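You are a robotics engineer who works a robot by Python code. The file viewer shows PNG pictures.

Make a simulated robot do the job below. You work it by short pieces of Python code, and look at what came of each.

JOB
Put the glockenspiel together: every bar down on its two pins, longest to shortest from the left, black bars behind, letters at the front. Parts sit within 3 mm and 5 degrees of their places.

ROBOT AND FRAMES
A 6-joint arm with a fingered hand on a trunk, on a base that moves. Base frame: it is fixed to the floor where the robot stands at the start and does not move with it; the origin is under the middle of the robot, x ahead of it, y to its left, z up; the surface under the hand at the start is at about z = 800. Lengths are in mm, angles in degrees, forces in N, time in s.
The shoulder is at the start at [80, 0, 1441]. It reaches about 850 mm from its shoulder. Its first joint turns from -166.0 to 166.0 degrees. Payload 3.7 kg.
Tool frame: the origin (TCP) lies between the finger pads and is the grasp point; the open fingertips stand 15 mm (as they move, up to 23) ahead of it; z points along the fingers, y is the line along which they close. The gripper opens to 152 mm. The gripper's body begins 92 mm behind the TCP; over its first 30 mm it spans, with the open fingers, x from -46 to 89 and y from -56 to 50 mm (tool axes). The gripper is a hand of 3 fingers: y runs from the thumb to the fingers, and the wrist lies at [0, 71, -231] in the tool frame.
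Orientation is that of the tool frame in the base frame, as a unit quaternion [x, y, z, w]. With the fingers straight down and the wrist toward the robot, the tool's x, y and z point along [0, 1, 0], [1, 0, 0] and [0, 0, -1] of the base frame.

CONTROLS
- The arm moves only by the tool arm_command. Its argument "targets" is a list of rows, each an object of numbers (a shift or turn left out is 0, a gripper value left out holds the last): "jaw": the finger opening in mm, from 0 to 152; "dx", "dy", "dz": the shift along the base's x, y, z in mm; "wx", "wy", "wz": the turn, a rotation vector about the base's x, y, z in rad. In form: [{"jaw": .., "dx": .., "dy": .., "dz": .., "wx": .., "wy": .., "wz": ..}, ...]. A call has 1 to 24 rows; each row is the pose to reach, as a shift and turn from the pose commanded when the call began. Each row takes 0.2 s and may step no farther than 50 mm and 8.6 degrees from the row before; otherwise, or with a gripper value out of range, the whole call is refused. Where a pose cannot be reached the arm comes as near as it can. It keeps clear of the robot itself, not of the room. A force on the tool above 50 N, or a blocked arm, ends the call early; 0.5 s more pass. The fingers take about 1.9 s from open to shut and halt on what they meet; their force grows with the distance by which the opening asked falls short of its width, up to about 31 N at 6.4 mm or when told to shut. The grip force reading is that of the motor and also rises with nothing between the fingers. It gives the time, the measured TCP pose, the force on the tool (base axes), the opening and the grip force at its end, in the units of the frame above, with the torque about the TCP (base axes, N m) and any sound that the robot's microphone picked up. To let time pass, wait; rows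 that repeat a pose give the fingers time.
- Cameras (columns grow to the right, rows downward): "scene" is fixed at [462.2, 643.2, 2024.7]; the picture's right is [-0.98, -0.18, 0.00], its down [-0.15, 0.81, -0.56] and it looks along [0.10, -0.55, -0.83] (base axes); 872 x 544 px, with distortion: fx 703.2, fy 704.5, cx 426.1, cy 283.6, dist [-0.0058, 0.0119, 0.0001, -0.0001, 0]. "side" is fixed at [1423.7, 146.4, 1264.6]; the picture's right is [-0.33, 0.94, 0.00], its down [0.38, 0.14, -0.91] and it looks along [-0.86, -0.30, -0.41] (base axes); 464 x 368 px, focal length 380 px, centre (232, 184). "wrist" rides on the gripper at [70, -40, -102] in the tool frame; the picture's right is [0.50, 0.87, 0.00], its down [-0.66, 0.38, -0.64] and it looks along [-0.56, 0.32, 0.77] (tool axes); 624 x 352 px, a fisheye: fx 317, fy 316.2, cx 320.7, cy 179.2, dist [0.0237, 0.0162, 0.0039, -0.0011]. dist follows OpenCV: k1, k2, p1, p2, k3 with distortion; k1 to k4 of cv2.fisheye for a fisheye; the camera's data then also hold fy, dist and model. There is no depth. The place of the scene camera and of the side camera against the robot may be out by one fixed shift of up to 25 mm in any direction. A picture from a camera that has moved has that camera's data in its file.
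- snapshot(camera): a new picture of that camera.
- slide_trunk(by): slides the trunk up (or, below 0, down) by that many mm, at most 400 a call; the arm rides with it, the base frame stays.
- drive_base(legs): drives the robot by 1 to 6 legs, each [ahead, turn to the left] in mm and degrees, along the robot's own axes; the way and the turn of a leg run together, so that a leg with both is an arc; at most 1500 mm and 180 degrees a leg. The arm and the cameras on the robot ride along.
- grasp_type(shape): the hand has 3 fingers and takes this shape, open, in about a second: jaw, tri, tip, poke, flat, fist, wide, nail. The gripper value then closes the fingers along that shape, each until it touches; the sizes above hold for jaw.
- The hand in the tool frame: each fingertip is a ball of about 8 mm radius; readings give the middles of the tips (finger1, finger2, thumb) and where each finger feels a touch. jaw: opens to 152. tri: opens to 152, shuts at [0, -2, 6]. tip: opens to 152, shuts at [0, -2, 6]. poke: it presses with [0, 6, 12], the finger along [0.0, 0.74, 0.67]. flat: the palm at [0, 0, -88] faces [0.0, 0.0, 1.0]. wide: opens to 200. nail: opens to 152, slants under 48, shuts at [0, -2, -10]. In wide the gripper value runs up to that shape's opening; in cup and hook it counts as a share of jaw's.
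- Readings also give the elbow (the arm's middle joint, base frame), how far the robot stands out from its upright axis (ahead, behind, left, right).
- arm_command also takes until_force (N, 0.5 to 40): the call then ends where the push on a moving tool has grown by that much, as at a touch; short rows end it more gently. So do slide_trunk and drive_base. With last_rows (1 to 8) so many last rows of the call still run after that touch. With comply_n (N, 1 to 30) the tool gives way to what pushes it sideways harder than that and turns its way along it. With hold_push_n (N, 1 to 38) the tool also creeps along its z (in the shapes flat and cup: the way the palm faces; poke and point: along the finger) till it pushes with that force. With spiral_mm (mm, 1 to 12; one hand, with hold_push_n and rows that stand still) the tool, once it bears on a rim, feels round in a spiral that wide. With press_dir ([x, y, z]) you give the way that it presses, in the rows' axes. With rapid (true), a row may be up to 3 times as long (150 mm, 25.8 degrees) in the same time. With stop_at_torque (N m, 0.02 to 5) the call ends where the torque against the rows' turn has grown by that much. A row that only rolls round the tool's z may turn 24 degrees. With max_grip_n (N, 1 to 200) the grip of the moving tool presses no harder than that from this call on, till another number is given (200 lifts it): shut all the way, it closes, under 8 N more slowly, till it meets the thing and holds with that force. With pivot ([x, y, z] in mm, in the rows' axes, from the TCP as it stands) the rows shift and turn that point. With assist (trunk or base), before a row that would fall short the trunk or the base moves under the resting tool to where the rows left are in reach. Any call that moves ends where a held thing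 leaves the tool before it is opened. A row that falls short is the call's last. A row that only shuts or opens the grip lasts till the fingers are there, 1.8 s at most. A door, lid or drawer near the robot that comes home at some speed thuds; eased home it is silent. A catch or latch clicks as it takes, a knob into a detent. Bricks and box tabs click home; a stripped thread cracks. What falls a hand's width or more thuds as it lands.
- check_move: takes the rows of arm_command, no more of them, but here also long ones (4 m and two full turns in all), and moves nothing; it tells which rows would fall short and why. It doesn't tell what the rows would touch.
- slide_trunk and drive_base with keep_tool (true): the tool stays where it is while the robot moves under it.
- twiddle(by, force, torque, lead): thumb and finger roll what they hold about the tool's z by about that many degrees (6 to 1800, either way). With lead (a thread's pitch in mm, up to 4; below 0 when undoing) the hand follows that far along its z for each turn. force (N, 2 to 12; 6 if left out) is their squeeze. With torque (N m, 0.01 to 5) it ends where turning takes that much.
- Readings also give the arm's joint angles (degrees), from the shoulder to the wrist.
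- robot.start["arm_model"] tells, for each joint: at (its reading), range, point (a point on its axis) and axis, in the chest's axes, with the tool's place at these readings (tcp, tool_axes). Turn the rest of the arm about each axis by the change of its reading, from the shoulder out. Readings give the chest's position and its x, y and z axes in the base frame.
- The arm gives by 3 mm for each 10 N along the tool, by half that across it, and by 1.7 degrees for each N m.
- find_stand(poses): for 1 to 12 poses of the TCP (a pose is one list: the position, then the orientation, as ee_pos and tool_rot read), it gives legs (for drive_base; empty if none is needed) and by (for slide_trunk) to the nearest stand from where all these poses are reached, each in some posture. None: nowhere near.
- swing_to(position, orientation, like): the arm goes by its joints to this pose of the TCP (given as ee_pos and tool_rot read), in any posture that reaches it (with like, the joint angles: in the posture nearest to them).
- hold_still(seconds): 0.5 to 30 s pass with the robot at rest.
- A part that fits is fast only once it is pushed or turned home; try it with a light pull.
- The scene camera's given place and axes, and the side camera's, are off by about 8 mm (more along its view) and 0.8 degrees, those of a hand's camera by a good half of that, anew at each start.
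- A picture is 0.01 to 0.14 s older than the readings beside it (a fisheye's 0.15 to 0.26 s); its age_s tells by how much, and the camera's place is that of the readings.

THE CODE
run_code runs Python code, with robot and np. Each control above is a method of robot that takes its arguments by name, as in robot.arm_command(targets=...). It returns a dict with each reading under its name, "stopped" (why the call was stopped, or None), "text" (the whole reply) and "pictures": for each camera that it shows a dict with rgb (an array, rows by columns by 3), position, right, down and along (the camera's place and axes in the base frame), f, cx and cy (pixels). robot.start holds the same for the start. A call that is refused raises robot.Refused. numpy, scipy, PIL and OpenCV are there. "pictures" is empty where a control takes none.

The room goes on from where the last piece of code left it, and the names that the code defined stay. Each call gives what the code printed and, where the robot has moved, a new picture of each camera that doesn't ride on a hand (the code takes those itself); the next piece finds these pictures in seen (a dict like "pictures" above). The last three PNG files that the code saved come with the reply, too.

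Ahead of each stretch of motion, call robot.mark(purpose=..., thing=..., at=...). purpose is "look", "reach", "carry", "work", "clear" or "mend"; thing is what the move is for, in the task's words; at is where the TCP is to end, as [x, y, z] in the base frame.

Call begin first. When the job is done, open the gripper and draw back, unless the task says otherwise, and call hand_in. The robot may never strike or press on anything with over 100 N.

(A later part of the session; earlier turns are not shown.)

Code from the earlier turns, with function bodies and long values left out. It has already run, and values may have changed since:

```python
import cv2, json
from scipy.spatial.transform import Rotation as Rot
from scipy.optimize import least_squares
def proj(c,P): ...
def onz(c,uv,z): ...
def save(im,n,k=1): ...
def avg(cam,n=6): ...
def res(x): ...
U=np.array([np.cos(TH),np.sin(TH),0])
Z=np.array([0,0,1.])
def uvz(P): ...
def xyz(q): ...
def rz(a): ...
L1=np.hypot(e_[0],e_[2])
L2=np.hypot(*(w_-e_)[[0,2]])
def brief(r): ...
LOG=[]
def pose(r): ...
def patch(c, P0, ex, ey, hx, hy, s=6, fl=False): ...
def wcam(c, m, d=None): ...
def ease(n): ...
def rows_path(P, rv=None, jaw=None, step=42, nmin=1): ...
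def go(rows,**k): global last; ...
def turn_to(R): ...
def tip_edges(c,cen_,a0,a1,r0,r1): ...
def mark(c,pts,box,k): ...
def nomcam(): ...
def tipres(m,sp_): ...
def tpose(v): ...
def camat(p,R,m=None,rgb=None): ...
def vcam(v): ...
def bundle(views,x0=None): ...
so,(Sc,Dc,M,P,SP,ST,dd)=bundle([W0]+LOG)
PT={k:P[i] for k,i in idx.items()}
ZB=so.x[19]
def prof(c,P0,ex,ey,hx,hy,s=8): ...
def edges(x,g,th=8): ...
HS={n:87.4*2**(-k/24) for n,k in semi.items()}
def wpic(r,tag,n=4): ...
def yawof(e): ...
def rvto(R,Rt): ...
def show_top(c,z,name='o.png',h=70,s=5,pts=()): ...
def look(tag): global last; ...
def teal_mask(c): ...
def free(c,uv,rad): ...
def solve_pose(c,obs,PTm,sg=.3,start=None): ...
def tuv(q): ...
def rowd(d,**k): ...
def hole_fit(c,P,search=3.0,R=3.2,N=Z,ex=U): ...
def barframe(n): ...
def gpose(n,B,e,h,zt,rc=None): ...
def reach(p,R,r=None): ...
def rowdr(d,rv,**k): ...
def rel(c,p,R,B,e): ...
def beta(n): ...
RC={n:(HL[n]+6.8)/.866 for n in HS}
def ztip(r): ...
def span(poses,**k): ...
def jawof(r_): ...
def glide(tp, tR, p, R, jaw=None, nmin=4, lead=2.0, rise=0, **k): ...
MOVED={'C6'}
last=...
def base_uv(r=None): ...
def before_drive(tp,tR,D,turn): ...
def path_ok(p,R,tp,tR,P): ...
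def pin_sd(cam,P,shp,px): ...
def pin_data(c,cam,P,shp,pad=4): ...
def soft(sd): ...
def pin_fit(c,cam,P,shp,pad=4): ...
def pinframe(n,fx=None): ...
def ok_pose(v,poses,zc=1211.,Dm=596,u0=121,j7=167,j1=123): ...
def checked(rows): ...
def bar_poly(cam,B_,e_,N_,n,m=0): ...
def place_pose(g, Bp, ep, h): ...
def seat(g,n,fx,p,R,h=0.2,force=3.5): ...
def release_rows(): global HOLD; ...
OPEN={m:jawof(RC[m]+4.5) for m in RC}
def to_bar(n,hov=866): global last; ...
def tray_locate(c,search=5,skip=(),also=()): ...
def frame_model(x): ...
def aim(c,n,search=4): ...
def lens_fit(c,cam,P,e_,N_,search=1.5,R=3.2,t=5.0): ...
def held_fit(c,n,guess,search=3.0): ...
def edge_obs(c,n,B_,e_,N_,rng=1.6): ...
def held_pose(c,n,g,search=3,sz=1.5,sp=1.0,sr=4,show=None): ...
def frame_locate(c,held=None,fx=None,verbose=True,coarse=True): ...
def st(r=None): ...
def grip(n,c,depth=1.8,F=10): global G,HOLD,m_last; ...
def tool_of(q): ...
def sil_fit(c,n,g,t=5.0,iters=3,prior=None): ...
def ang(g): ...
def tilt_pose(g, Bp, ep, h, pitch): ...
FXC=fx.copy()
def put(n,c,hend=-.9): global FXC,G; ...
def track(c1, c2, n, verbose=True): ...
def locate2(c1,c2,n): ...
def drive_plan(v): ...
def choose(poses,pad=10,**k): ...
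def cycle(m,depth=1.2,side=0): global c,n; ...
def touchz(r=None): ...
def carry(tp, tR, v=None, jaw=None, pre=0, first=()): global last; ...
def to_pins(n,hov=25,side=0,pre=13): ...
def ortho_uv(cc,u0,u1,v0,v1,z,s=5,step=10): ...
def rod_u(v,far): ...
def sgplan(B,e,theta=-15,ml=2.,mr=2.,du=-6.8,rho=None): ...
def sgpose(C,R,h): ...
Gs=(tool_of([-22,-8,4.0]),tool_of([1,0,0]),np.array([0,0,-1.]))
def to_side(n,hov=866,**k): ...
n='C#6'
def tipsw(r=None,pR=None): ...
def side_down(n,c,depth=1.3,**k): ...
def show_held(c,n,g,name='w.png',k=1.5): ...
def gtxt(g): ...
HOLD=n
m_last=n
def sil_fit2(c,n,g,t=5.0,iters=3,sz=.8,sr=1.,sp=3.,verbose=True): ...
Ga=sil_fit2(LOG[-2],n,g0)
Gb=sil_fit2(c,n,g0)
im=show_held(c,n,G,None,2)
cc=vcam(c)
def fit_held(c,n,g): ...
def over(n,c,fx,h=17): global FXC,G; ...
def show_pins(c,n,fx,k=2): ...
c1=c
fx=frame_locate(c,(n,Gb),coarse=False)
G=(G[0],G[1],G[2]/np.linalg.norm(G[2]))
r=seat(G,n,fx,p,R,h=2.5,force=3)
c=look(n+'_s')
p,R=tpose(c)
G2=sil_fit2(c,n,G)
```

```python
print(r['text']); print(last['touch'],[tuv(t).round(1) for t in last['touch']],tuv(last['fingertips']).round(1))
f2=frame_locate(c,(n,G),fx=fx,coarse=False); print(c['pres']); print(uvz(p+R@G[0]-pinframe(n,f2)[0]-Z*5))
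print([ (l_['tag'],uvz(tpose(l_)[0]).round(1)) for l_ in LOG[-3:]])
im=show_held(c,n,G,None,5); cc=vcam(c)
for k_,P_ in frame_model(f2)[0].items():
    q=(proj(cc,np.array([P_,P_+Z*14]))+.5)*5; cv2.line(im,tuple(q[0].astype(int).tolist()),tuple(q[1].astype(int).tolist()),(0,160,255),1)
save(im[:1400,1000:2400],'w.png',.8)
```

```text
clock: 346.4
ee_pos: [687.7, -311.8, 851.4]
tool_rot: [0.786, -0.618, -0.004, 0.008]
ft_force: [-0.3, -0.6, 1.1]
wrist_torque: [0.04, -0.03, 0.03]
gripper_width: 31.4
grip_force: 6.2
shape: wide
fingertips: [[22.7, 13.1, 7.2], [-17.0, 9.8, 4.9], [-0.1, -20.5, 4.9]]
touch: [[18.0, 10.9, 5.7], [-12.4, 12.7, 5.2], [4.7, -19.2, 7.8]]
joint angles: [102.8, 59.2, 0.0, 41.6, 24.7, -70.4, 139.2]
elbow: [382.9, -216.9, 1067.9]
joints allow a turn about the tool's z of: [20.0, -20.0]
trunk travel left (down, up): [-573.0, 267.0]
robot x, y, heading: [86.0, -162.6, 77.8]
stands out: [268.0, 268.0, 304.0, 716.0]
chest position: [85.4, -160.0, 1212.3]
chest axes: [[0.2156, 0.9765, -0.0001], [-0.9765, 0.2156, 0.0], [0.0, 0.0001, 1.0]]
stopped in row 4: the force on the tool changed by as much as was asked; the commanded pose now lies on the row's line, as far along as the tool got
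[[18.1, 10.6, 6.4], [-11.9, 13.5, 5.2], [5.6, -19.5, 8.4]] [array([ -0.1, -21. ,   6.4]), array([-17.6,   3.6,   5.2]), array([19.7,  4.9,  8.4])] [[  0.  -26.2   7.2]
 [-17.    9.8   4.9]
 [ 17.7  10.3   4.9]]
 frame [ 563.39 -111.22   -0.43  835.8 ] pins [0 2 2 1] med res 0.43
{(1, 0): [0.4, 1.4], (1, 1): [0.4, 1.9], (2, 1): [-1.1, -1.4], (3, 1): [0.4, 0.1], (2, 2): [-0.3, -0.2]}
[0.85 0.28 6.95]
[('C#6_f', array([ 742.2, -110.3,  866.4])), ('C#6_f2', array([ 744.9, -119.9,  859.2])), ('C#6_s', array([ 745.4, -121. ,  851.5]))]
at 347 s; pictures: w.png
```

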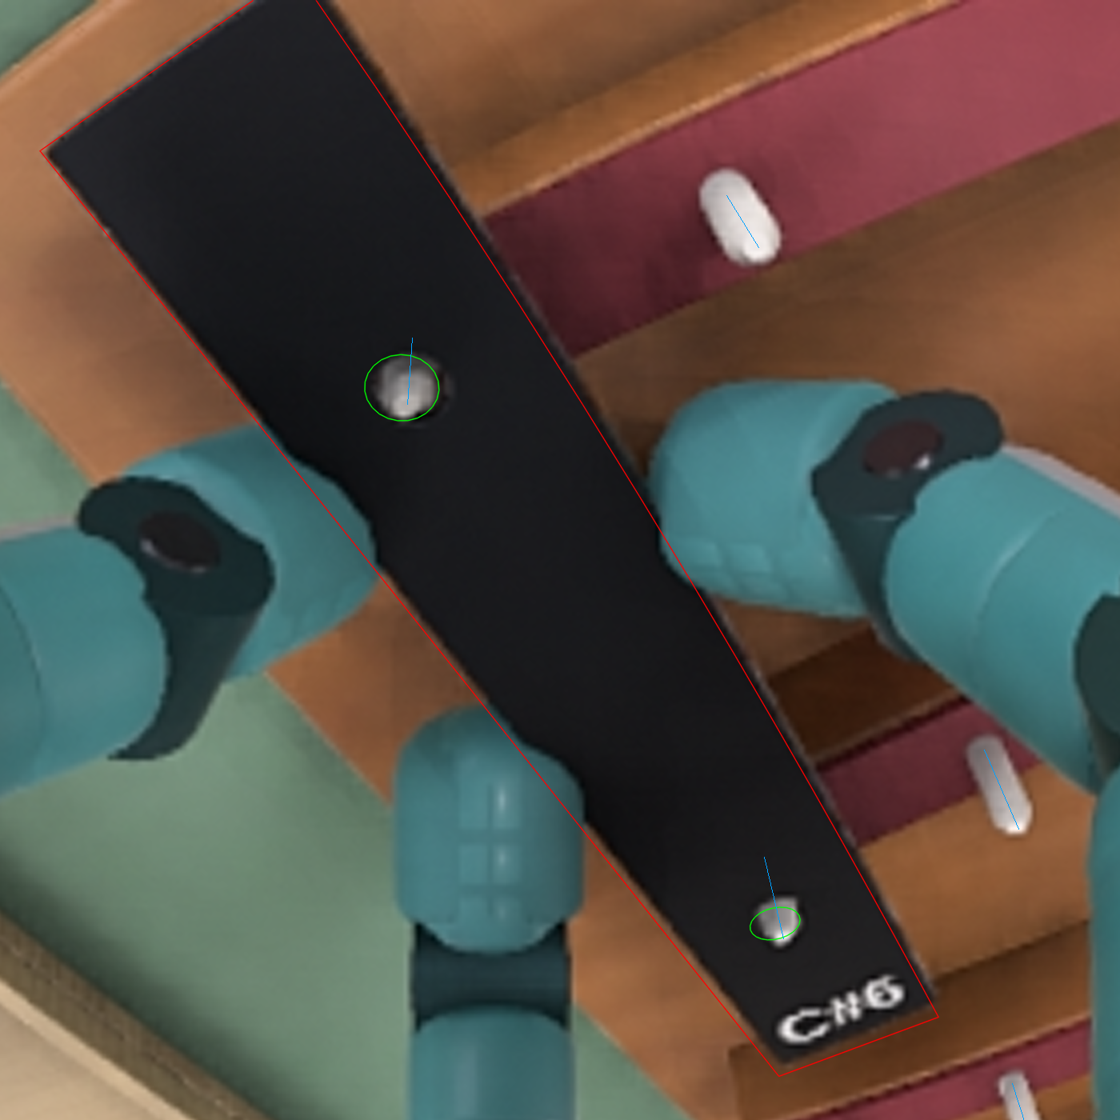

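```python
g=(tool_of([-3.2,40.9,4.2]),tool_of([1,0,0])/np.linalg.norm(tool_of([1,0,0])),None)
Nn=Rot.from_rotvec(g[1]*np.radians(11)).apply([0,0,-1.]); 
p_,R_=tpose(LOG[97]); Nn=R_.T@Z; g=(g[0],g[1]-Nn*(g[1]@Nn),Nn)
for i in (97,98,99,100,101):
    a=held_pose(LOG[i],'F6',g,4,3,3); p_,R_=tpose(LOG[i]); print(LOG[i]['tag'],gtxt(a),'h',round((a[0]-g[0])@Nn,2),tuv(LOG[i]['read']['fingertips']).round(1).tolist())
for i in range(14,29):
    r_=LOG[i]['read']; print(i,LOG[i]['tag'],r_['clock'],r_['ee_pos'][2],'gf',r_['grip_force'],'F',r_.get('mean force',r_['ft_force']),tuv(r_['fingertips']).round(1).tolist()[1:],[tuv(t).round(1).tolist() if isinstance(t,(list,tuple)) else None for t in r_.get('touch',[])][1:])
```

```text
held d [-0.6  0.6  0.2] rpy [ 0.   0.1 -1.8] sc [0.97, 0.83] 38 res [-0.2  0.2 -0.1  0.1] 0.21
F6_g B [-3.8 41.5  3.8] yaw -1.7 pitch -0.6 roll 11.0 h 0.24 [[0.1, -51.9, 8.8], [-75.7, 44.6, 3.5], [73.2, 42.0, 6.1]]
 held d [-0.2  0.1 -0.2] rpy [ 1.9 -0.1 -2.2] sc [0.95, 0.76] 37 res [-0.4  0.3 -0.5  0.5] 0.21
F6_l B [-3.4 41.   4.4] yaw -2.1 pitch -0.6 roll 12.9 h -0.23 [[-0.5, -50.9, 8.2], [-76.3, 44.3, 3.4], [73.2, 42.0, 6.1]]
 held d [-0.1  0.2 -0.2] rpy [ 1.7 -0.3 -2.1] sc [0.95, 0.78] 37 res [-0.5  0.4 -0.5  0.4] 0.22
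F6_l2 B [-3.3 41.1  4.4] yaw -2.1 pitch -0.4 roll 12.7 h -0.19 [[-0.5, -50.9, 8.2], [-76.3, 44.3, 3.4], [73.2, 42.0, 6.1]]
 held d [ 1.5  0.2 -0.5] rpy [ 2.3  0.1 -1.2] sc [0.93, 0.78] 35 res [-0.1  0.  -0.2  0.3] 0.16
F6_f B [-1.7 41.2  4.7] yaw -1.1 pitch -0.6 roll 13.3 h -0.52 [[-0.5, -50.9, 8.2], [-74.4, 42.7, 4.9], [74.5, 43.3, 5.2]]
 held d [ 1.7  0.  -0.1] rpy [ 1.7 -0.2 -1.4] sc [0.92, 0.78] 34 res [ 0.1 -0.2 -0.2  0.3] 0.12
F6_f2 B [-1.5 40.9  4.4] yaw -1.3 pitch -0.3 roll 12.7 h -0.15 [[-0.5, -50.9, 8.2], [-74.4, 42.7, 4.9], [74.5, 43.3, 5.2]]
14 c6_g3 33.6 824.6 gf 1.2 F [0.38, -1.07, 4.88] [[-86.9, 48.9, -3.1], [83.6, 49.2, -1.0]] [[-80.5, 49.5, -2.3], [78.4, 48.7, -0.6]]
15 c6_l2 36.1 828.5 gf 0.5 F [0.08, -0.14, 0.98] [[-81.9, 47.1, -0.4], [81.6, 46.7, 0.3]] [[-81.4, 47.4, 7.1], [73.8, 46.9, -3.0]]
16 c6_h3 38.5 837.3 gf 0.1 F [-0.11, 0.19, 0.13] [[-89.1, 51.5, -6.2], [90.7, 51.8, -6.8]] []
17 c6_g4 41.7 826.2 gf 9.3 F [-0.34, 0.88, 3.8] [[-85.5, 49.6, -3.2], [85.3, 48.7, -1.8]] [[-79.2, 50.0, -4.3], [79.1, 49.5, -3.7]]
18 c6_l3 43.1 836.3 gf 1.7 F [1.46, 0.05, 1.37] [[-77.1, 44.6, 3.0], [78.6, 45.5, 3.5]] [[-78.9, 48.2, 10.1], [72.4, 44.8, -0.6]]
19 c6_l4 44.1 836.5 gf 0.2 F [3.41, -0.59, 3.39] [[-76.3, 44.2, 4.0], [78.6, 45.5, 3.5]] [[-78.1, 47.1, 10.0], [71.4, 45.6, -0.7]]
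20 c6_h4 47.2 836.5 gf 0.0 F [0.34, -0.11, -0.13] [[-91.7, 52.9, -7.1], [91.4, 53.3, -7.7]] []
21 c6_g5 50.0 830.2 gf 0.0 F [0.15, 0.23, 0.26] [[-87.6, 50.3, -3.0], [87.4, 51.3, -4.6]] [[-78.7, 50.4, -2.9], None]
22 c6_g5 50.5 830.3 gf 0.0 F [-0.23, -0.23, 0.24] [[-87.6, 50.3, -3.0], [87.4, 51.3, -4.6]] [[-78.9, 50.9, -2.9], None]
23 c6_g6 51.9 832.6 gf 10.9 F [-0.33, 0.64, 4.01] [[-84.8, 48.7, -2.3], [85.5, 49.1, -2.5]] [[-78.7, 49.1, -2.3], [80.2, 49.7, -2.1]]
24 c6_g6 52.4 832.6 gf 11.0 F [-0.24, 0.66, 3.96] [[-84.8, 48.7, -2.3], [85.5, 49.1, -2.5]] [[-78.6, 48.4, -1.9], [80.1, 49.6, -2.0]]
25 c6_g6 52.9 832.8 gf 10.5 F [-0.52, 0.52, 4.06] [[-84.3, 48.3, -0.8], [85.5, 49.1, -2.5]] [[-78.9, 47.6, -1.6], [80.1, 48.9, -2.2]]
26 c6_l5 54.3 840.6 gf 1.9 F [0.18, -0.03, 2.44] [[-65.5, 37.8, 8.1], [69.5, 40.7, 7.0]] [[-58.1, 38.3, -17.8], [69.8, 45.1, 13.7]]
27 c6_l5 54.8 840.6 gf 1.3 F [0.31, -0.06, 2.73] [[-62.8, 36.4, 7.3], [67.4, 38.2, 5.7]] [[-57.9, 38.4, -18.5], [68.1, 44.7, 12.8]]
28 c6_l5 55.3 840.4 gf 0.9 F [0.48, 0.45, 2.84] [[-62.8, 36.4, 7.3], [65.9, 37.7, 6.1]] [[-58.4, 38.1, -18.0], [68.4, 44.1, 12.1]]
at 347 s; pictures: none, as the robot has not moved
```

```python
robot.mark(purpose='clear',thing='bar C#6',at=(pose(last)[0]+Z*20).tolist())
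OPEN['C#6']=46.; r=go(release_rows()); print(r['text'][-300:]); c=look('C#6_r'); st()
p,R=tpose(c); Bp,ep=pinframe(n,f2); g=(R.T@(Bp+Z*5-p),R.T@ep,R.T@Z); show_held(c,n,g,'w.png',1.6)
```

```text
w a turn about the tool's z of: [20.0, -20.0]
trunk travel left (down, up): [-573.0, 267.0]
robot x, y, heading: [86.0, -162.7, 77.7]
stands out: [268.0, 268.0, 304.0, 716.0]
chest position: [85.6, -160.1, 1212.3]
chest axes: [[0.2156, 0.9765, 0.0], [-0.9765, 0.2156, 0.0002], [0.0001, -0.0001, 1.0]]
 t 348.4 w 46.9 gf 0.2 F [0.01, 0.05, 0.45] tipz [6.6 5.8 6.2] touchz []
at 348 s; pictures: scene, side, w.png
```

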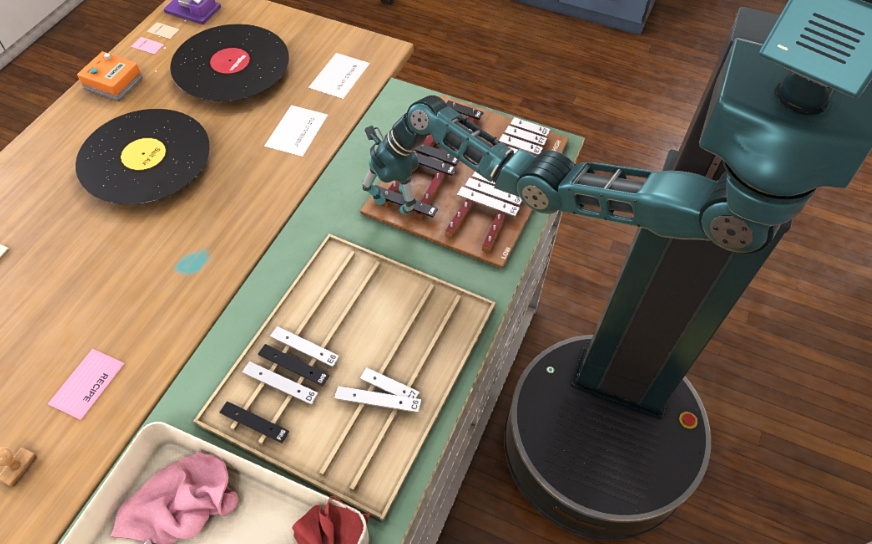

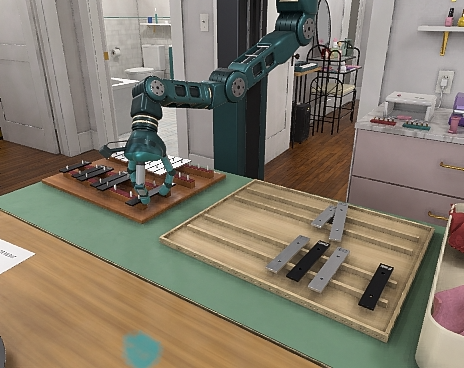

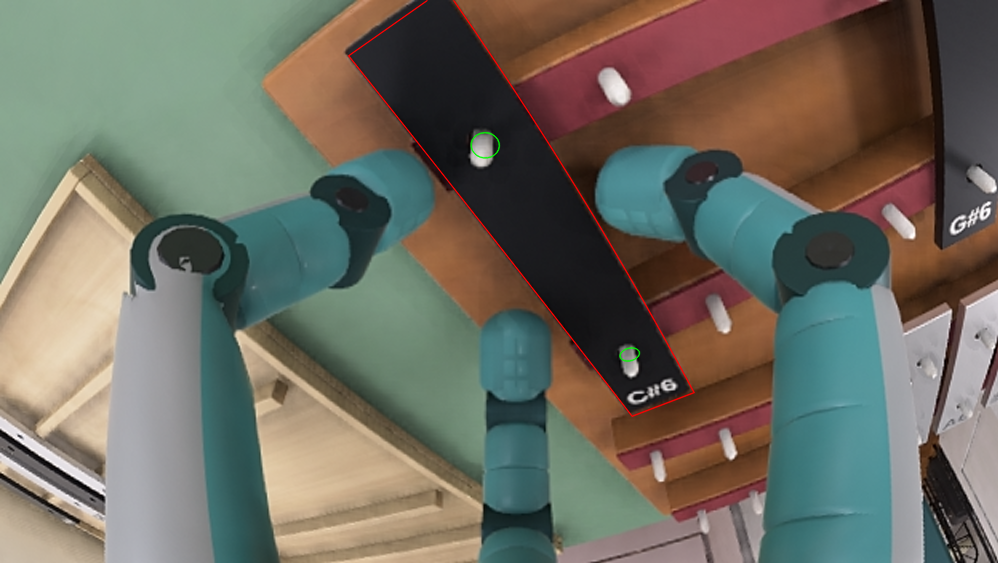

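```python
def to_bar(n,hov=866,pre=None):
    global last
    B,e,nl=barframe(n); zt=ztip(RC[n]); ps=[gpose(n,B,e,h,zt) for h in (hov,ZB-2.9)]
    v=choose(ps); first=release_rows()
    if first:
        robot.mark(purpose='clear',thing='bar '+m_last,at=(pose(last)[0]+Z*14).tolist()); r=go(first); print(' released',r['gripper_width'],r.get('touch'))
    robot.mark(purpose='reach',thing='bar '+n,at=ps[1][0].tolist())
    carry(*ps[0],v=v,jaw=OPEN[n],pre=(14 if first else 0) if pre is None else pre)
    return look(n+'_h')
n='E6'; c=to_bar(n,pre=18); grip(n,c,2.3); print(last['touch'],tuv(last['fingertips']).round(1))
c=wpic(last,'E6_g'); Ga=held_pose(c,n,G,4,3,3); print(gtxt(Ga)); save(c['rgb'],'w.png',1.2)
```

```text
drive [244.5, -1.6] None [116.  114.8  76.1]
 locate [1.3 1.1 0.  0.2] z [-0.4, -0.3, 0.3, 0.3] n 6 | holes [([-0.0, -0.0], 0.96), ([0.5, -0.1], 0.83)]
 locate [ 2.4  1.  -0.6  0.5] z [-0.4, -0.7] n 3 | holes [([-2.5, -4.3], 0.12), ([8.2, 9.5], 0.1)]
Traceback (most recent call last):
  File "code112", line 11, in <module>
    n='E6'; c=to_bar(n,pre=18); grip(n,c,2.3); print(last['touch'],tuv(last['fingertips']).round(1))
                                ~~~~^^^^^^^^^
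  File "code72", line 5, in grip
    p,R,fs=aim(c,n,4 if stage==0 else 2.5); assert min(f[2] for f in fs)>.5 and abs(np.linalg.norm(fs[0][0]-fs[1][0])-HS[n])<1.5
                                                   ^^^^^^^^^^^^^^^^^^^^^^^^^^^^^^^^^^^^^^^^^^^^^^^^^^^^^^^^^^^^^^^^^^^^^^^^^^^^^
AssertionError
at 355 s; pictures: scene, side
```

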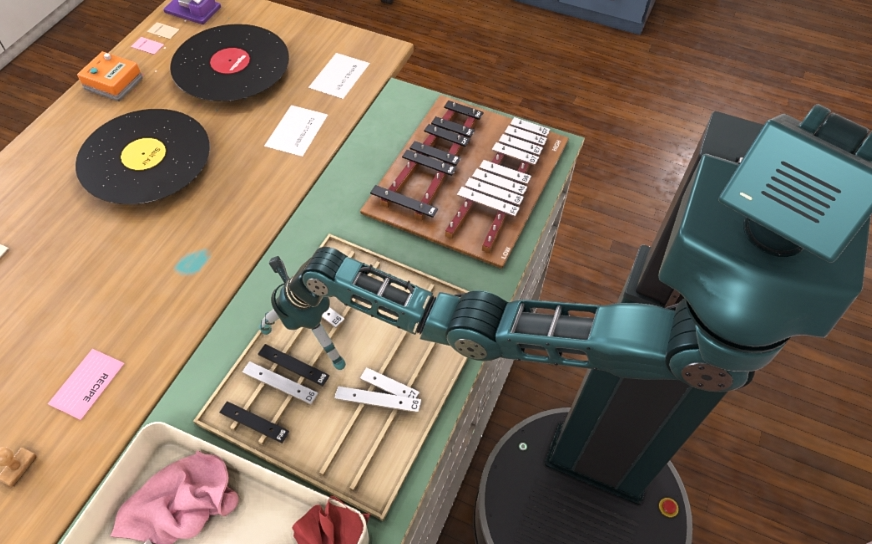

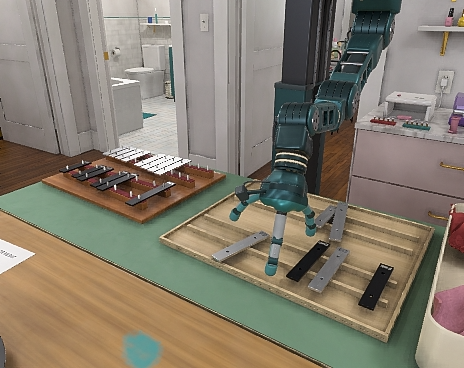

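```python
for l_ in LOG[-2:]:
    r_=l_['read']; print(l_['tag'],r_['clock'],r_['ee_pos'],r_['gripper_width'],r_.get('mean force'),tuv(r_['fingertips']).round(1).tolist(),r_.get('touch'),[uvz(t).round(1).tolist() for t in tipsw(r_)])
print(last['text'])
save(np.hstack([LOG[-2]['rgb'],LOG[-1]['rgb']]),'w.png',1.3)
s_=avg('scene',6); cs=dict(Sc); cs['rgb']=s_['rgb']; d_=avg('side',6); cd=dict(Dc); cd['rgb']=d_['rgb']
save(np.hstack([ortho_uv(cs,620,860,120,380,820.8,3),ortho_uv(cd,620,860,120,380,820.8,3)]),'b.png')
```

```text
E6_h 352.8 [779.1, 23.5, 874.4] 170.0 [-0.04, -0.06, 0.25] [[-0.2, -92.9, 1.3], [-81.3, 46.1, 1.1], [81.0, 46.9, -0.1]] None [[743.3, 135.6, 891.2], [665.5, 274.0, 864.4], [827.8, 270.9, 865.3]]
E6_h2 354.5 [778.6, 22.2, 839.3] 170.0 [-0.07, -0.08, -0.11] [[-0.2, -92.9, 1.3], [-81.3, 46.1, 1.1], [81.0, 46.9, -0.1]] None [[742.4, 134.3, 856.3], [665.7, 273.2, 829.2], [828.0, 268.8, 830.2]]
clock: 354.5
ee_pos: [778.6, 22.2, 839.3]
tool_rot: [0.778, -0.62, 0.036, 0.092]
ft_force: [0.2, -0.8, 0.6]
mean force: [-0.07, -0.08, -0.11]
wrist_torque: [-0.04, -0.01, 0.0]
gripper_width: 170.0
grip_force: 0.2
shape: wide
fingertips: [[80.4, 46.6, 1.3], [-80.6, 47.4, 1.1], [-0.1, -93.6, -0.1]]
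joint angles: [87.0, 58.3, 0.0, 41.3, 6.7, -64.6, 151.6]
elbow: [464.0, 97.6, 1065.4]
trunk travel left (down, up): [-573.0, 267.0]
robot x, y, heading: [142.1, 80.3, 76.1]
stands out: [268.0, 268.0, 304.0, 730.0]
chest position: [142.4, 80.0, 1212.8]
chest axes: [[0.24, 0.9708, 0.0], [-0.9708, 0.24, 0.0002], [0.0002, -0.0001, 1.0]]
scene 0.6609335783757149
side 0.6627296170740756
at 355 s; pictures: w.png, b.png
```

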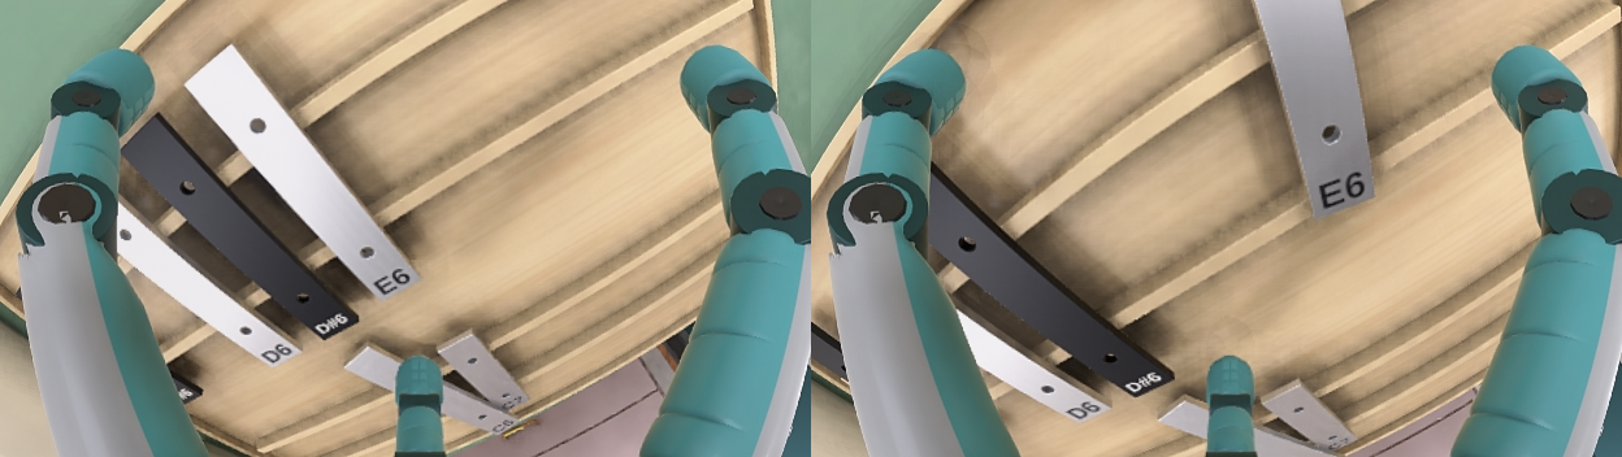

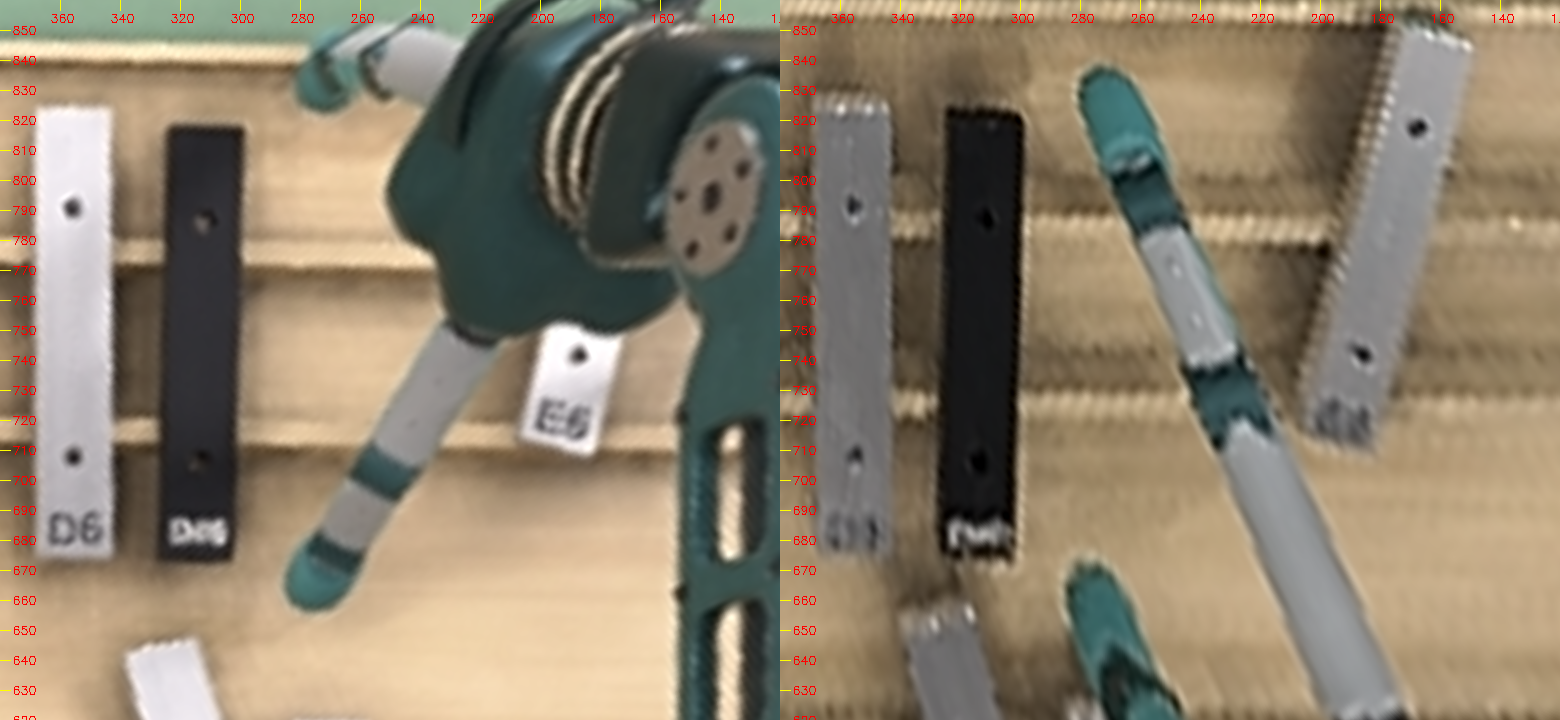

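```python
for l_ in LOG[-2:]+[LOG[i] for i in (89,90,95,96)]:
    r_=l_['read']; q_,D_=reach(*pose(r_),r_); print(l_['tag'],r_['clock'],r_['ee_pos'],r_['joint angles'],r_['chest position'],r_['robot x, y, heading'],round(D_,1),np.round(q_,1),[k for k in r_ if 'sound' in k])
print(robot.start['arm_model']); print(L1,L2)
B,e,nl=barframe('E6'); print(uvz(B)); tp,tR=gpose('E6',B,e,ZB-2.3,ztip(RC['E6'])); print(tp,reach(tp+Z*7,tR),reach(tp,tR))
print(list(last.keys()))
print(robot.check_move(targets=[rowd(Z*-5),rowd(Z*-11)])['text'])
```

```text
E6_h 352.8 [779.1, 23.5, 874.4] [86.8, 59.3, 0.0, 47.2, 6.6, -71.5, 152.2] [142.4, 80.4, 1212.8] [142.1, 80.3, 76.1] 581.6 [ 86.9  59.2  47.    6.6 -71.3 152.2] []
E6_h2 354.5 [778.6, 22.2, 839.3] [87.0, 58.3, 0.0, 41.3, 6.7, -64.6, 151.6] [142.4, 80.0, 1212.8] [142.1, 80.3, 76.1] 588.9 [ 86.9  58.1  41.8   6.5 -64.9 151.9] []
G6_h 292.5 [770.3, -12.7, 879.2] [84.9, 58.4, 0.0, 50.0, 6.5, -73.2, 153.3] [131.6, 24.3, 1212.1] [131.6, 23.6, 76.0] 577.4 [ 84.8  58.5  49.7   6.4 -72.9 153.3] []
G6_h2 294.1 [769.0, -18.3, 841.7] [85.4, 57.2, 0.0, 44.4, 6.8, -66.3, 152.4] [130.3, 24.3, 1212.9] [131.6, 23.6, 76.0] 586.4 [ 85.4  57.4  43.6   6.9 -65.9 152.3] []
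F6_h 312.9 [755.1, -54.3, 874.9] [79.5, 58.3, 0.0, 49.3, 3.2, -72.2, 157.9] [111.3, -57.9, 1213.1] [111.3, -58.1, 74.9] 577.3 [ 79.4  57.9  49.8   3.2 -72.1 158. ] []
F6_h2 314.6 [751.3, -59.5, 839.3] [80.0, 55.9, 0.0, 46.5, 3.7, -66.9, 157.0] [111.4, -57.6, 1213.1] [111.3, -58.1, 74.9] 582.4 [ 80.   55.9  46.4   3.7 -67.  157. ] []
{'at': [42.18, 77.88, 0.0, 2.29, -27.31, -109.81, -44.69], 'range': [[-164.0, 164.0], [-66.0, 124.0], [0.0, 0.0], [2.0, 147.0], [-164.0, 164.0], [-115.0, 55.0], [-172.0, 172.0]], 'point': [[79.9, 0.2, 98.3], [80.0, 0.2, 0.1], [154.1, -67.0, -21.4], [332.7, -228.8, -37.3], [389.4, -280.2, -86.1], [519.3, -398.0, -116.4], [474.3, -398.0, -170.0]], 'axis': [[0.0, -0.0002, -1.0], [-0.6715, -0.741, 0.0001], [0.0, 0.0, 0.0], [-0.6715, -0.741, 0.0001], [0.7301, -0.6617, -0.1705], [-0.5387, -0.7109, 0.4522], [-0.6429, 0.0, -0.7659]], 'slides': [False, False, False, False, False, False, False], 'tcp': [448.6, -398.0, -347.0], 'tool_axes': [[0.0001, 1.0, 0.0], [1.0, -0.0001, -0.0002], [-0.0002, 0.0, -1.0]]}
342.92565292535784 264.0170488409873
[748.06 269.23 820.8 ]
[779.96  22.49 829.88] (array([ 87.03,  58.42,  40.5 ,   7.05, -64.01, 151.47]), np.float64(590.433987401172)) (array([ 87.03,  58.39,  39.04,   7.14, -62.53, 151.27]), np.float64(592.1659044932092))
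['stopped', 'text', 'clock', 'ee_pos', 'tool_rot', 'ft_force', 'mean force', 'wrist_torque', 'gripper_width', 'grip_force', 'shape', 'fingertips', 'joint angles', 'elbow', 'trunk travel left (down, up)', 'robot x, y, heading', 'stands out', 'chest position', 'chest axes', 'pictures']
every row is in reach
fingertips at the last pose, as now bent (base frame): [[751.0, -68.0, 844.0], [714.0, 88.0, 817.0], [869.0, 41.0, 818.0]]
at 355 s; pictures: scene, side
```

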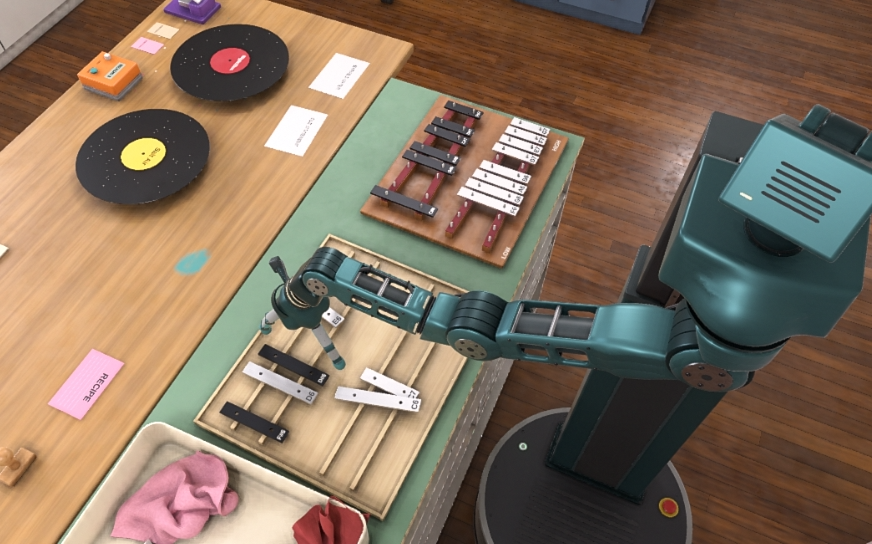

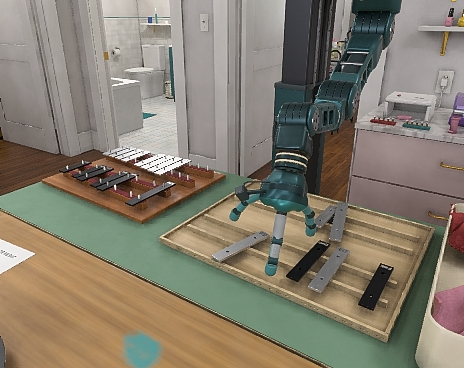

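```python
c=LOG[-1]; p,R,x_,e__=tray_locate(c,skip=MOVED|{'E6'}); cc=camat(p,R,rgb=c['rgb']); print(x_,e__.round(1))
def holepx(cam,P,search=5): f=hole_fit(cam,P,search); return f[1],f[2]
# offsets of the fixed cameras at the neighbouring holes
for nm,cam in(('scene',cs),('side',cd)):
    print(nm,[(holepx(cam,PT[('h','D6',j)])[0]-proj(cam,PT[('h','D6',j)])).round(2).tolist() for j in(0,1)])
qf=dict(scene=holepx(cs,xyz([742,187,820.8]),3),side=holepx(cd,xyz([742,186,820.8]),3)); P0=onz(cc,np.array([(1330-811)/1.3,133/1.3]),822); qf['wrist']=holepx(cc,P0,3); qr=holepx(cd,xyz([817.5,167.5,820.8]),3); print(qf,qr)
offs={nm:np.mean([holepx(cam,PT[('h','D6',j)])[0]-proj(cam,PT[('h','D6',j)]) for j in(0,1)],0) for nm,cam in(('scene',cs),('side',cd))}
def mkE(x): 
    e=rz(np.radians(x[3]))@U*np.cos(np.radians(x[4]))+Z*np.sin(np.radians(x[4])); return xyz(x[:3]),e
def f(x):
    B,e=mkE(x); a,b=B+e*HS['E6']*.9965/2,B-e*HS['E6']*.9965/2
    return np.r_[(proj(cs,b)+offs['scene']-qf['scene'][0])/.4,(proj(cd,b)+offs['side']-qf['side'][0])/.4,(proj(cc,b)-qf['wrist'][0])/1.,(proj(cd,a)+offs['side']-qr[0])/.4]
s=least_squares(f,[780,176,820.8,-13,-2]); print(s.x.round(1),s.fun.round(1))
save(np.hstack([cv2.resize(cd['rgb'][215:285,190:300],None,fx=8,fy=8,interpolation=cv2.INTER_CUBIC),ortho_uv(cc,700,812,120,240,822,5)]),'b.png')
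```

```text
[ 2.4   0.98 -0.63  0.48] [0.2 0.1 0.4]
scene [[0.19, 0.03], [-0.03, 0.08]]
side [[-0.34, 0.34], [-0.4, 0.13]]
{'scene': (array([328.21, 313.69]), 0.7599037289619446), 'side': (array([254.41, 237.05]), 0.4810353219509125), 'wrist': (array([399.9 , 102.84]), 0.7852419018745422)} (array([227.1 , 251.09]), 0.7878099083900452)
[779.8 177.7 821.5 -13.1   0.9] [-0.1 -0.9  0.2  1.2  0.2  0.5 -0.   0. ]
at 355 s; pictures: b.png
```

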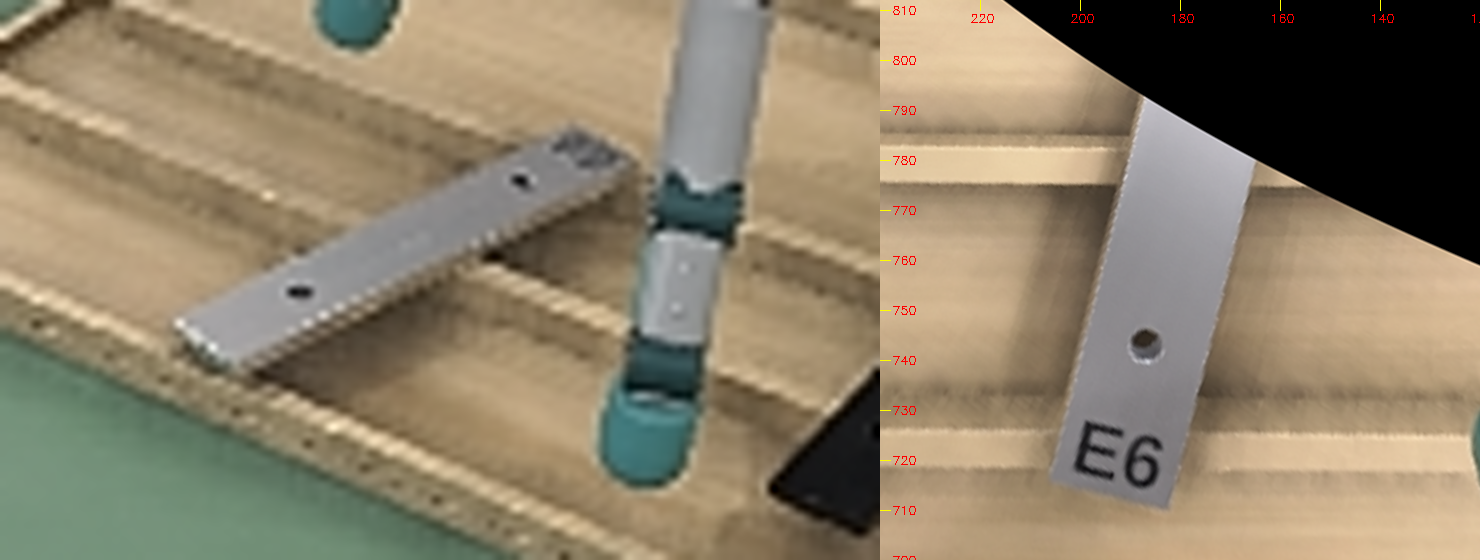

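```python
B,e=mkE([*s.x[:2],ZB,s.x[3],0]); PT[('h','E6',0)]=B+e*HS['E6']*.9965/2; PT[('h','E6',1)]=B-e*HS['E6']*.9965/2; MOVED.add('E6')
n='E6'; C,R_,r_,D=sgplan(B,e,ml=3.5,mr=3.5); print(uvz(C),r_,[uvz(C+d*r_).round(1) for d in D])
ps=[sgpose(C,R_,h) for h in (866,ZB-2.5)]; print([ (np.round(reach(*a)[0],0),round(reach(*a)[1])) if reach(*a)[0] is not None else reach(*a) for a in ps]); print(base_uv())
for zc in (1212,1190,1170,1150,1130):
    out=[span(ps,zc=zc,u0=119)]
    for m in('D6','D#6'):
        C2,R2,_,_=sgplan(*barframe(m)[:2]); out.append(span([sgpose(C2,R2,h) for h in (866,ZB-2.5)],zc=zc,u0=119))
    B2,e2,_=barframe('F#6'); out.append(span([gpose('F#6',B2,e2,h,5.3) for h in (866,ZB-2.9)],zc=zc,u0=119))
    print(zc,'pick',out,'place',[span([place_pose(Gs,*pinframe(m),h) for h in (25,4)],zc=zc,u0=119) for m in('E6','D6','C6','D#6')])
```

```text
[769.68 189.27 820.8 ] 32.96048490962686 [array([760.6, 157.6, 820.8]), array([801.6, 197.3, 820.8]), array([746.7, 212.9, 820.8])]
[(array([ 94.,  65.,  34.,  12., -60., 161.]), 597), (None, np.float64(607.8518850662044))]
(np.float64(116.07505281965402), np.float64(114.74790679099348), 76.1)
1212 pick [None, None, None, None] place [(-350, -40, ''), (-320, -10, ''), (-290, 30, ''), (-410, -150, '')]
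1190 pick [None, None, None, (280, 350, '')] place [(-340, -40, ''), (-310, -10, ''), (-280, 30, ''), (-430, -130, '')]
1170 pick [None, None, None, (240, 390, '')] place [(-330, -40, ''), (-300, -10, ''), (-270, 30, ''), (-430, -120, '')]
1150 pick [(90, 110, ''), None, None, (220, 410, '')] place [(-320, -40, ''), (-290, -10, ''), (-260, 30, ''), (-430, -110, '')]
1130 pick [(90, 140, ''), None, None, (200, 420, '')] place [(-40, -40, ''), (-10, -10, ''), (10, 30, ''), (-420, -100, '')]
at 355 s; pictures: none, as the robot has not moved
```

```python
LEAN=2.2
def sgpose(C,R,h,lean=None):
    lean=LEAN if lean is None else lean; l=R@tool_of([0,1,0]); R2=Rot.from_rotvec(-l/np.linalg.norm(l)*np.radians(lean)).as_matrix()@R
    return np.r_[C[:2],h]-R2@(Z*6),R2
ps=[sgpose(C,R_,h) for h in (866,ZB-1.3)]
print([(np.round(reach(*a)[0],0),round(reach(*a)[1])) for a in (ps[0],(ps[1][0]+Z*36,ps[1][1]))], uvz(ps[0][0]+ps[0][1]@np.array([0,71,-231.])))
robot.mark(purpose='mend',thing='bar E6',at=ps[1][0].tolist())
carry(*ps[0],jaw=jawof(r_),pre=20); c=look('E6_h3'); st()
p,R,fs=aim(c,n,4); cc=camat(p,R,rgb=c['rgb']); print(uvz(p-ps[0][0]),np.linalg.norm(fs[0][0]-fs[1][0])-HS[n]*.9965,tuv(last['fingertips']).round(1))
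save(c['rgb'],'w.png',1.3); save(ortho_uv(cc,700,850,130,240,816.3,6),'a.png')
```

```text
[(array([ 93.,  61.,  42.,  11., -62., 162.]), 589), (array([ 93.,  61.,  40.,  11., -60., 161.]), 591)] [ 692.11  174.45 1100.46]
 t 356.5 w 85.8 gf 0.2 F [0.52, -0.41, 0.02] tipz [6.  6.1 7. ] touchz []
 locate [ 1.5  0.8 -0.4 -0. ] z [-0.4] n 1 | holes [([-0.9, -1.5], 0.95), ([-0.9, 0.1], 0.86)]
[ 2.57 -0.21 -2.83] 0.38960733418691973 [[ -0.6 -44.2   6. ]
 [-38.5  22.2   6.1]
 [ 48.2  28.2   7. ]]
at 357 s; pictures: scene, side, w.png, a.png
```

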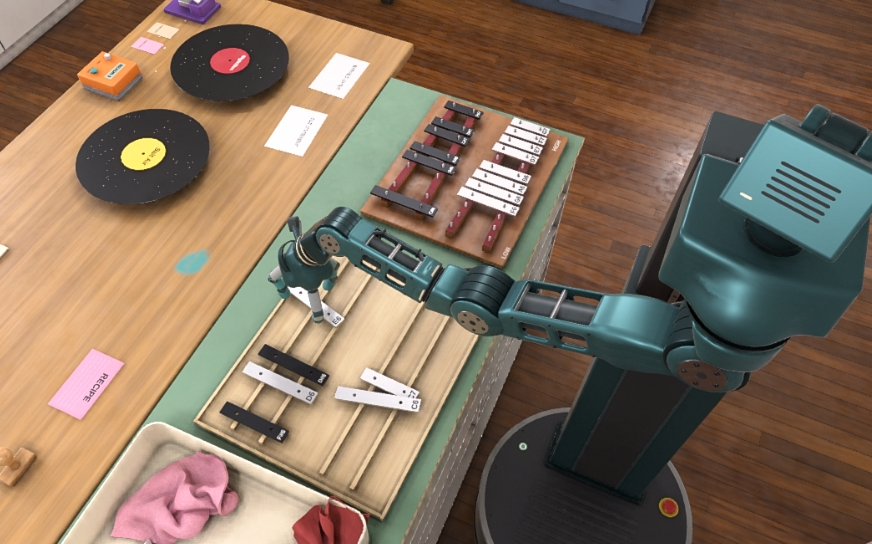

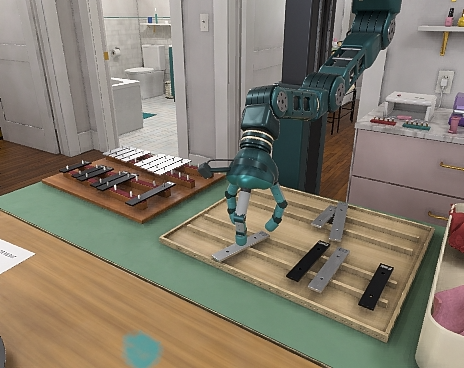

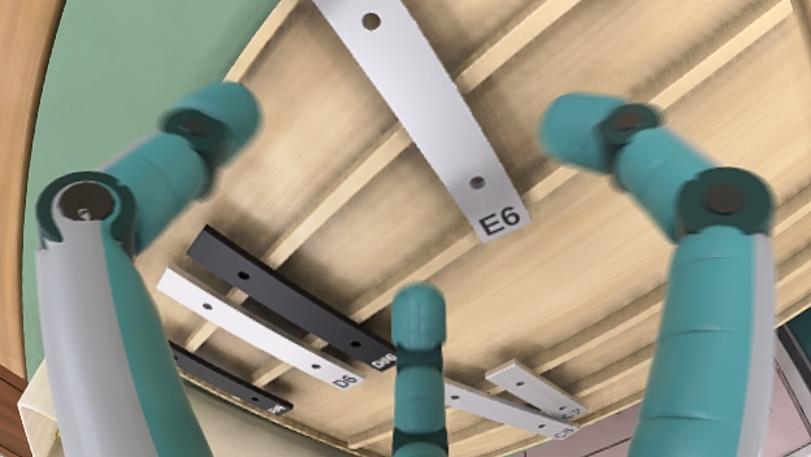

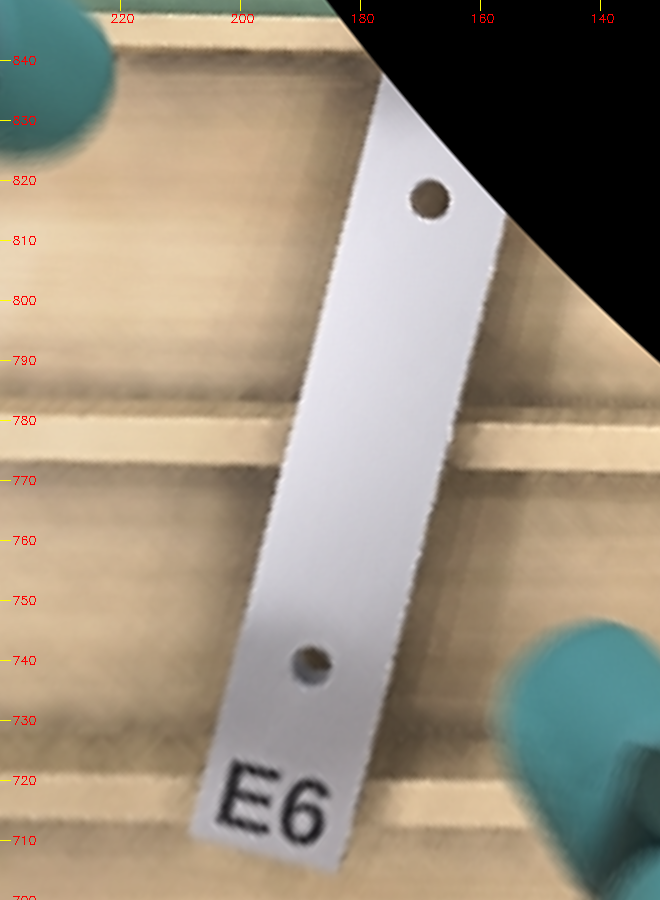

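```python
for j in (0,1): PT[('h',n,j)]=fs[j][0]
MOVED.discard('E6')
last=robot.slide_trunk(by=-34); print(last['stopped'],last['chest position'],last['ee_pos'],last['gripper_width'])
c=look('E6_h4'); st(); p,R,fs=aim(c,n,2.5); save(c['rgb'],'w.png',1.2)
B,e,nl=barframe(n); C,R_,r_,D=sgplan(B,e,ml=3.5,mr=3.5,rho=776.2); tp,tR=sgpose(C,R_,ZB-1.2); print(uvz(tp-p),np.degrees(rvto(R,tR)),[uvz(t).round(1) for t in tipsw(pR=(p,R))])
```

```text
None [141.9, 79.5, 1180.6] [792.0, -21.8, 835.8] 49.4
 t 358.6 w 50.8 gf 0.0 F [-0.11, 0.08, -0.09] tipz [6.1 5.7 5.9] touchz []
 locate [ 2.1  1.6 -1.   0. ] z [-0.4, -1.1, -0.6] n 4 | holes [([-0.1, 0.1], 0.91), ([0.2, -0.0], 0.77)]
[-2.59 -1.17 -8.47] [-0.39  0.22 -0.14] [array([764. , 158.4, 827.7]), array([748.8, 213.5, 827.4]), array([803.7, 196.6, 829.4])]
at 359 s; pictures: scene, side, w.png
```

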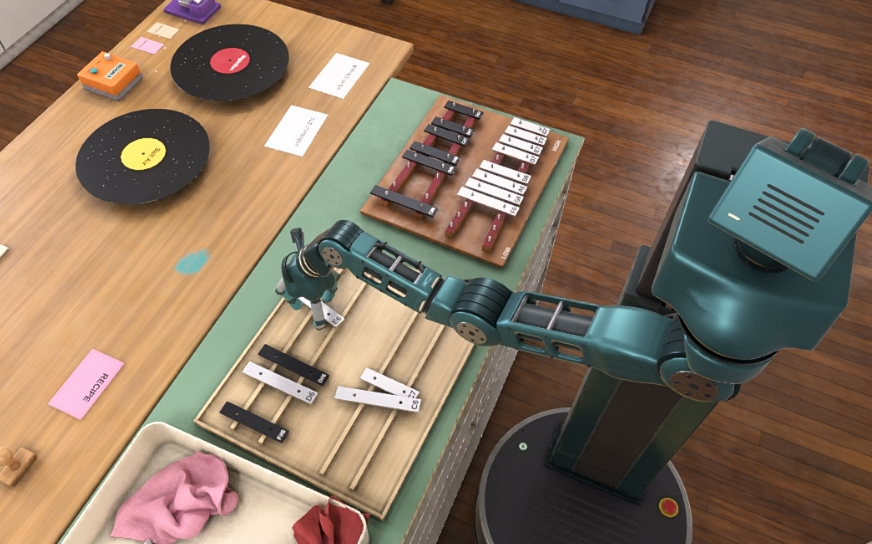

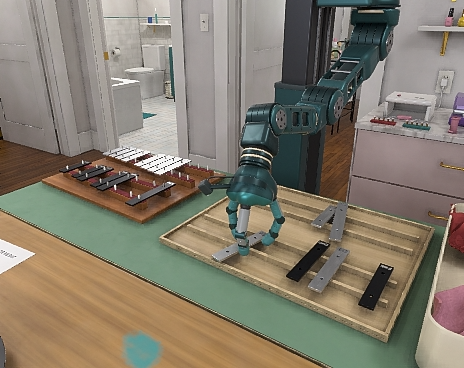

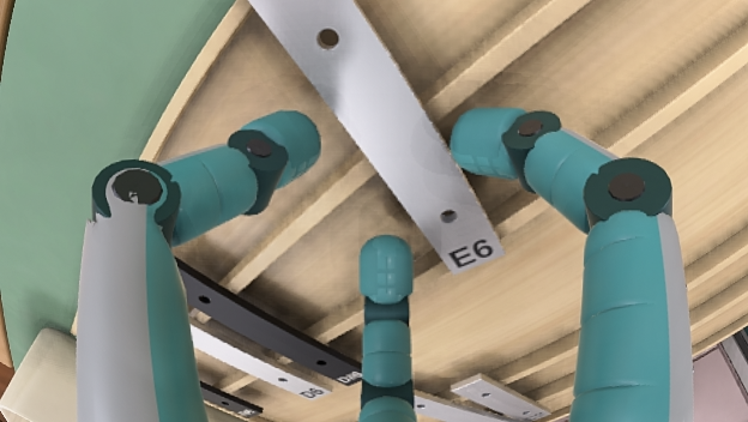

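```python
def touches(r=None): r=r or last; return [tuv(t).round(1).tolist() if isinstance(t,(list,tuple)) else None for t in r.get('touch',[])]
def side_close(n,c,p,R,tp,tR,F=6):
    global G,HOLD,m_last
    d=tp-p; rv=rvto(R,tR); assert np.abs(d[:2]).max()<4.5 and -13<d[2]<-3
    r=go([rowdr(d*[1,1,.25],rv),rowdr(d*[1,1,.7],rv),rowdr(d,rv)],until_force=3); assert not r['stopped']
    r=go([dict(jaw=18.)],max_grip_n=F); c2=look(n+'_g'); st(); T=tuv(last['fingertips']); print(T.round(1).tolist(),touches())
    p2=p+tpose(c2)[0]-tpose(c)[0]; R2=tpose(c2)[1]; B,e,nl=barframe(n); N_=R2.T@Z
    e_=tool_of(np.r_[(T[2]-T[1])[:2],0]); e_-=N_*(e_@N_); e_/=np.linalg.norm(e_); l_=np.cross(N_,e_)
    Bt=R2.T@(B-p2); mid=tool_of((T[1]+T[2])/4+T[0]/2); Bt=Bt+l_*((mid-Bt)@l_)
    return c2,(Bt,e_,N_)
tp,tR=sgpose(C,R_,ZB-1.4); c,g0=side_close(n,c,p,R,tp,tR); print(gtxt(g0))
G=held_pose(c,n,g0,6,1.5,1.5,1.5); print(gtxt(G)); show_held(c,n,G)
```

```text
t 361.1 w 32.5 gf 6.0 F [0.16, 0.05, 0.2] tipz [5.5 4.5 5.1] touchz [5.8, 5.4, 5.5]
[[-0.2, -26.8, 5.5], [-18.8, 11.0, 4.5], [18.2, 10.9, 5.1]] [[0.5, -20.4, 5.8], [-19.4, 4.2, 5.4], [18.3, 4.2, 5.5]]
B [12.8 -7.9  5. ] yaw -0.0 pitch -2.2 roll 0.3
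 held d [0.6 0.  0.2] rpy [ 0.8 -0.3 -0.1] sc [0.91, 0.79] 22 res [ 0.1 -0.2  0.2  0.1] 0.27
B [13.4 -7.9  4.8] yaw -0.1 pitch -1.9 roll 1.1
at 361 s; pictures: scene, side, w.png
```

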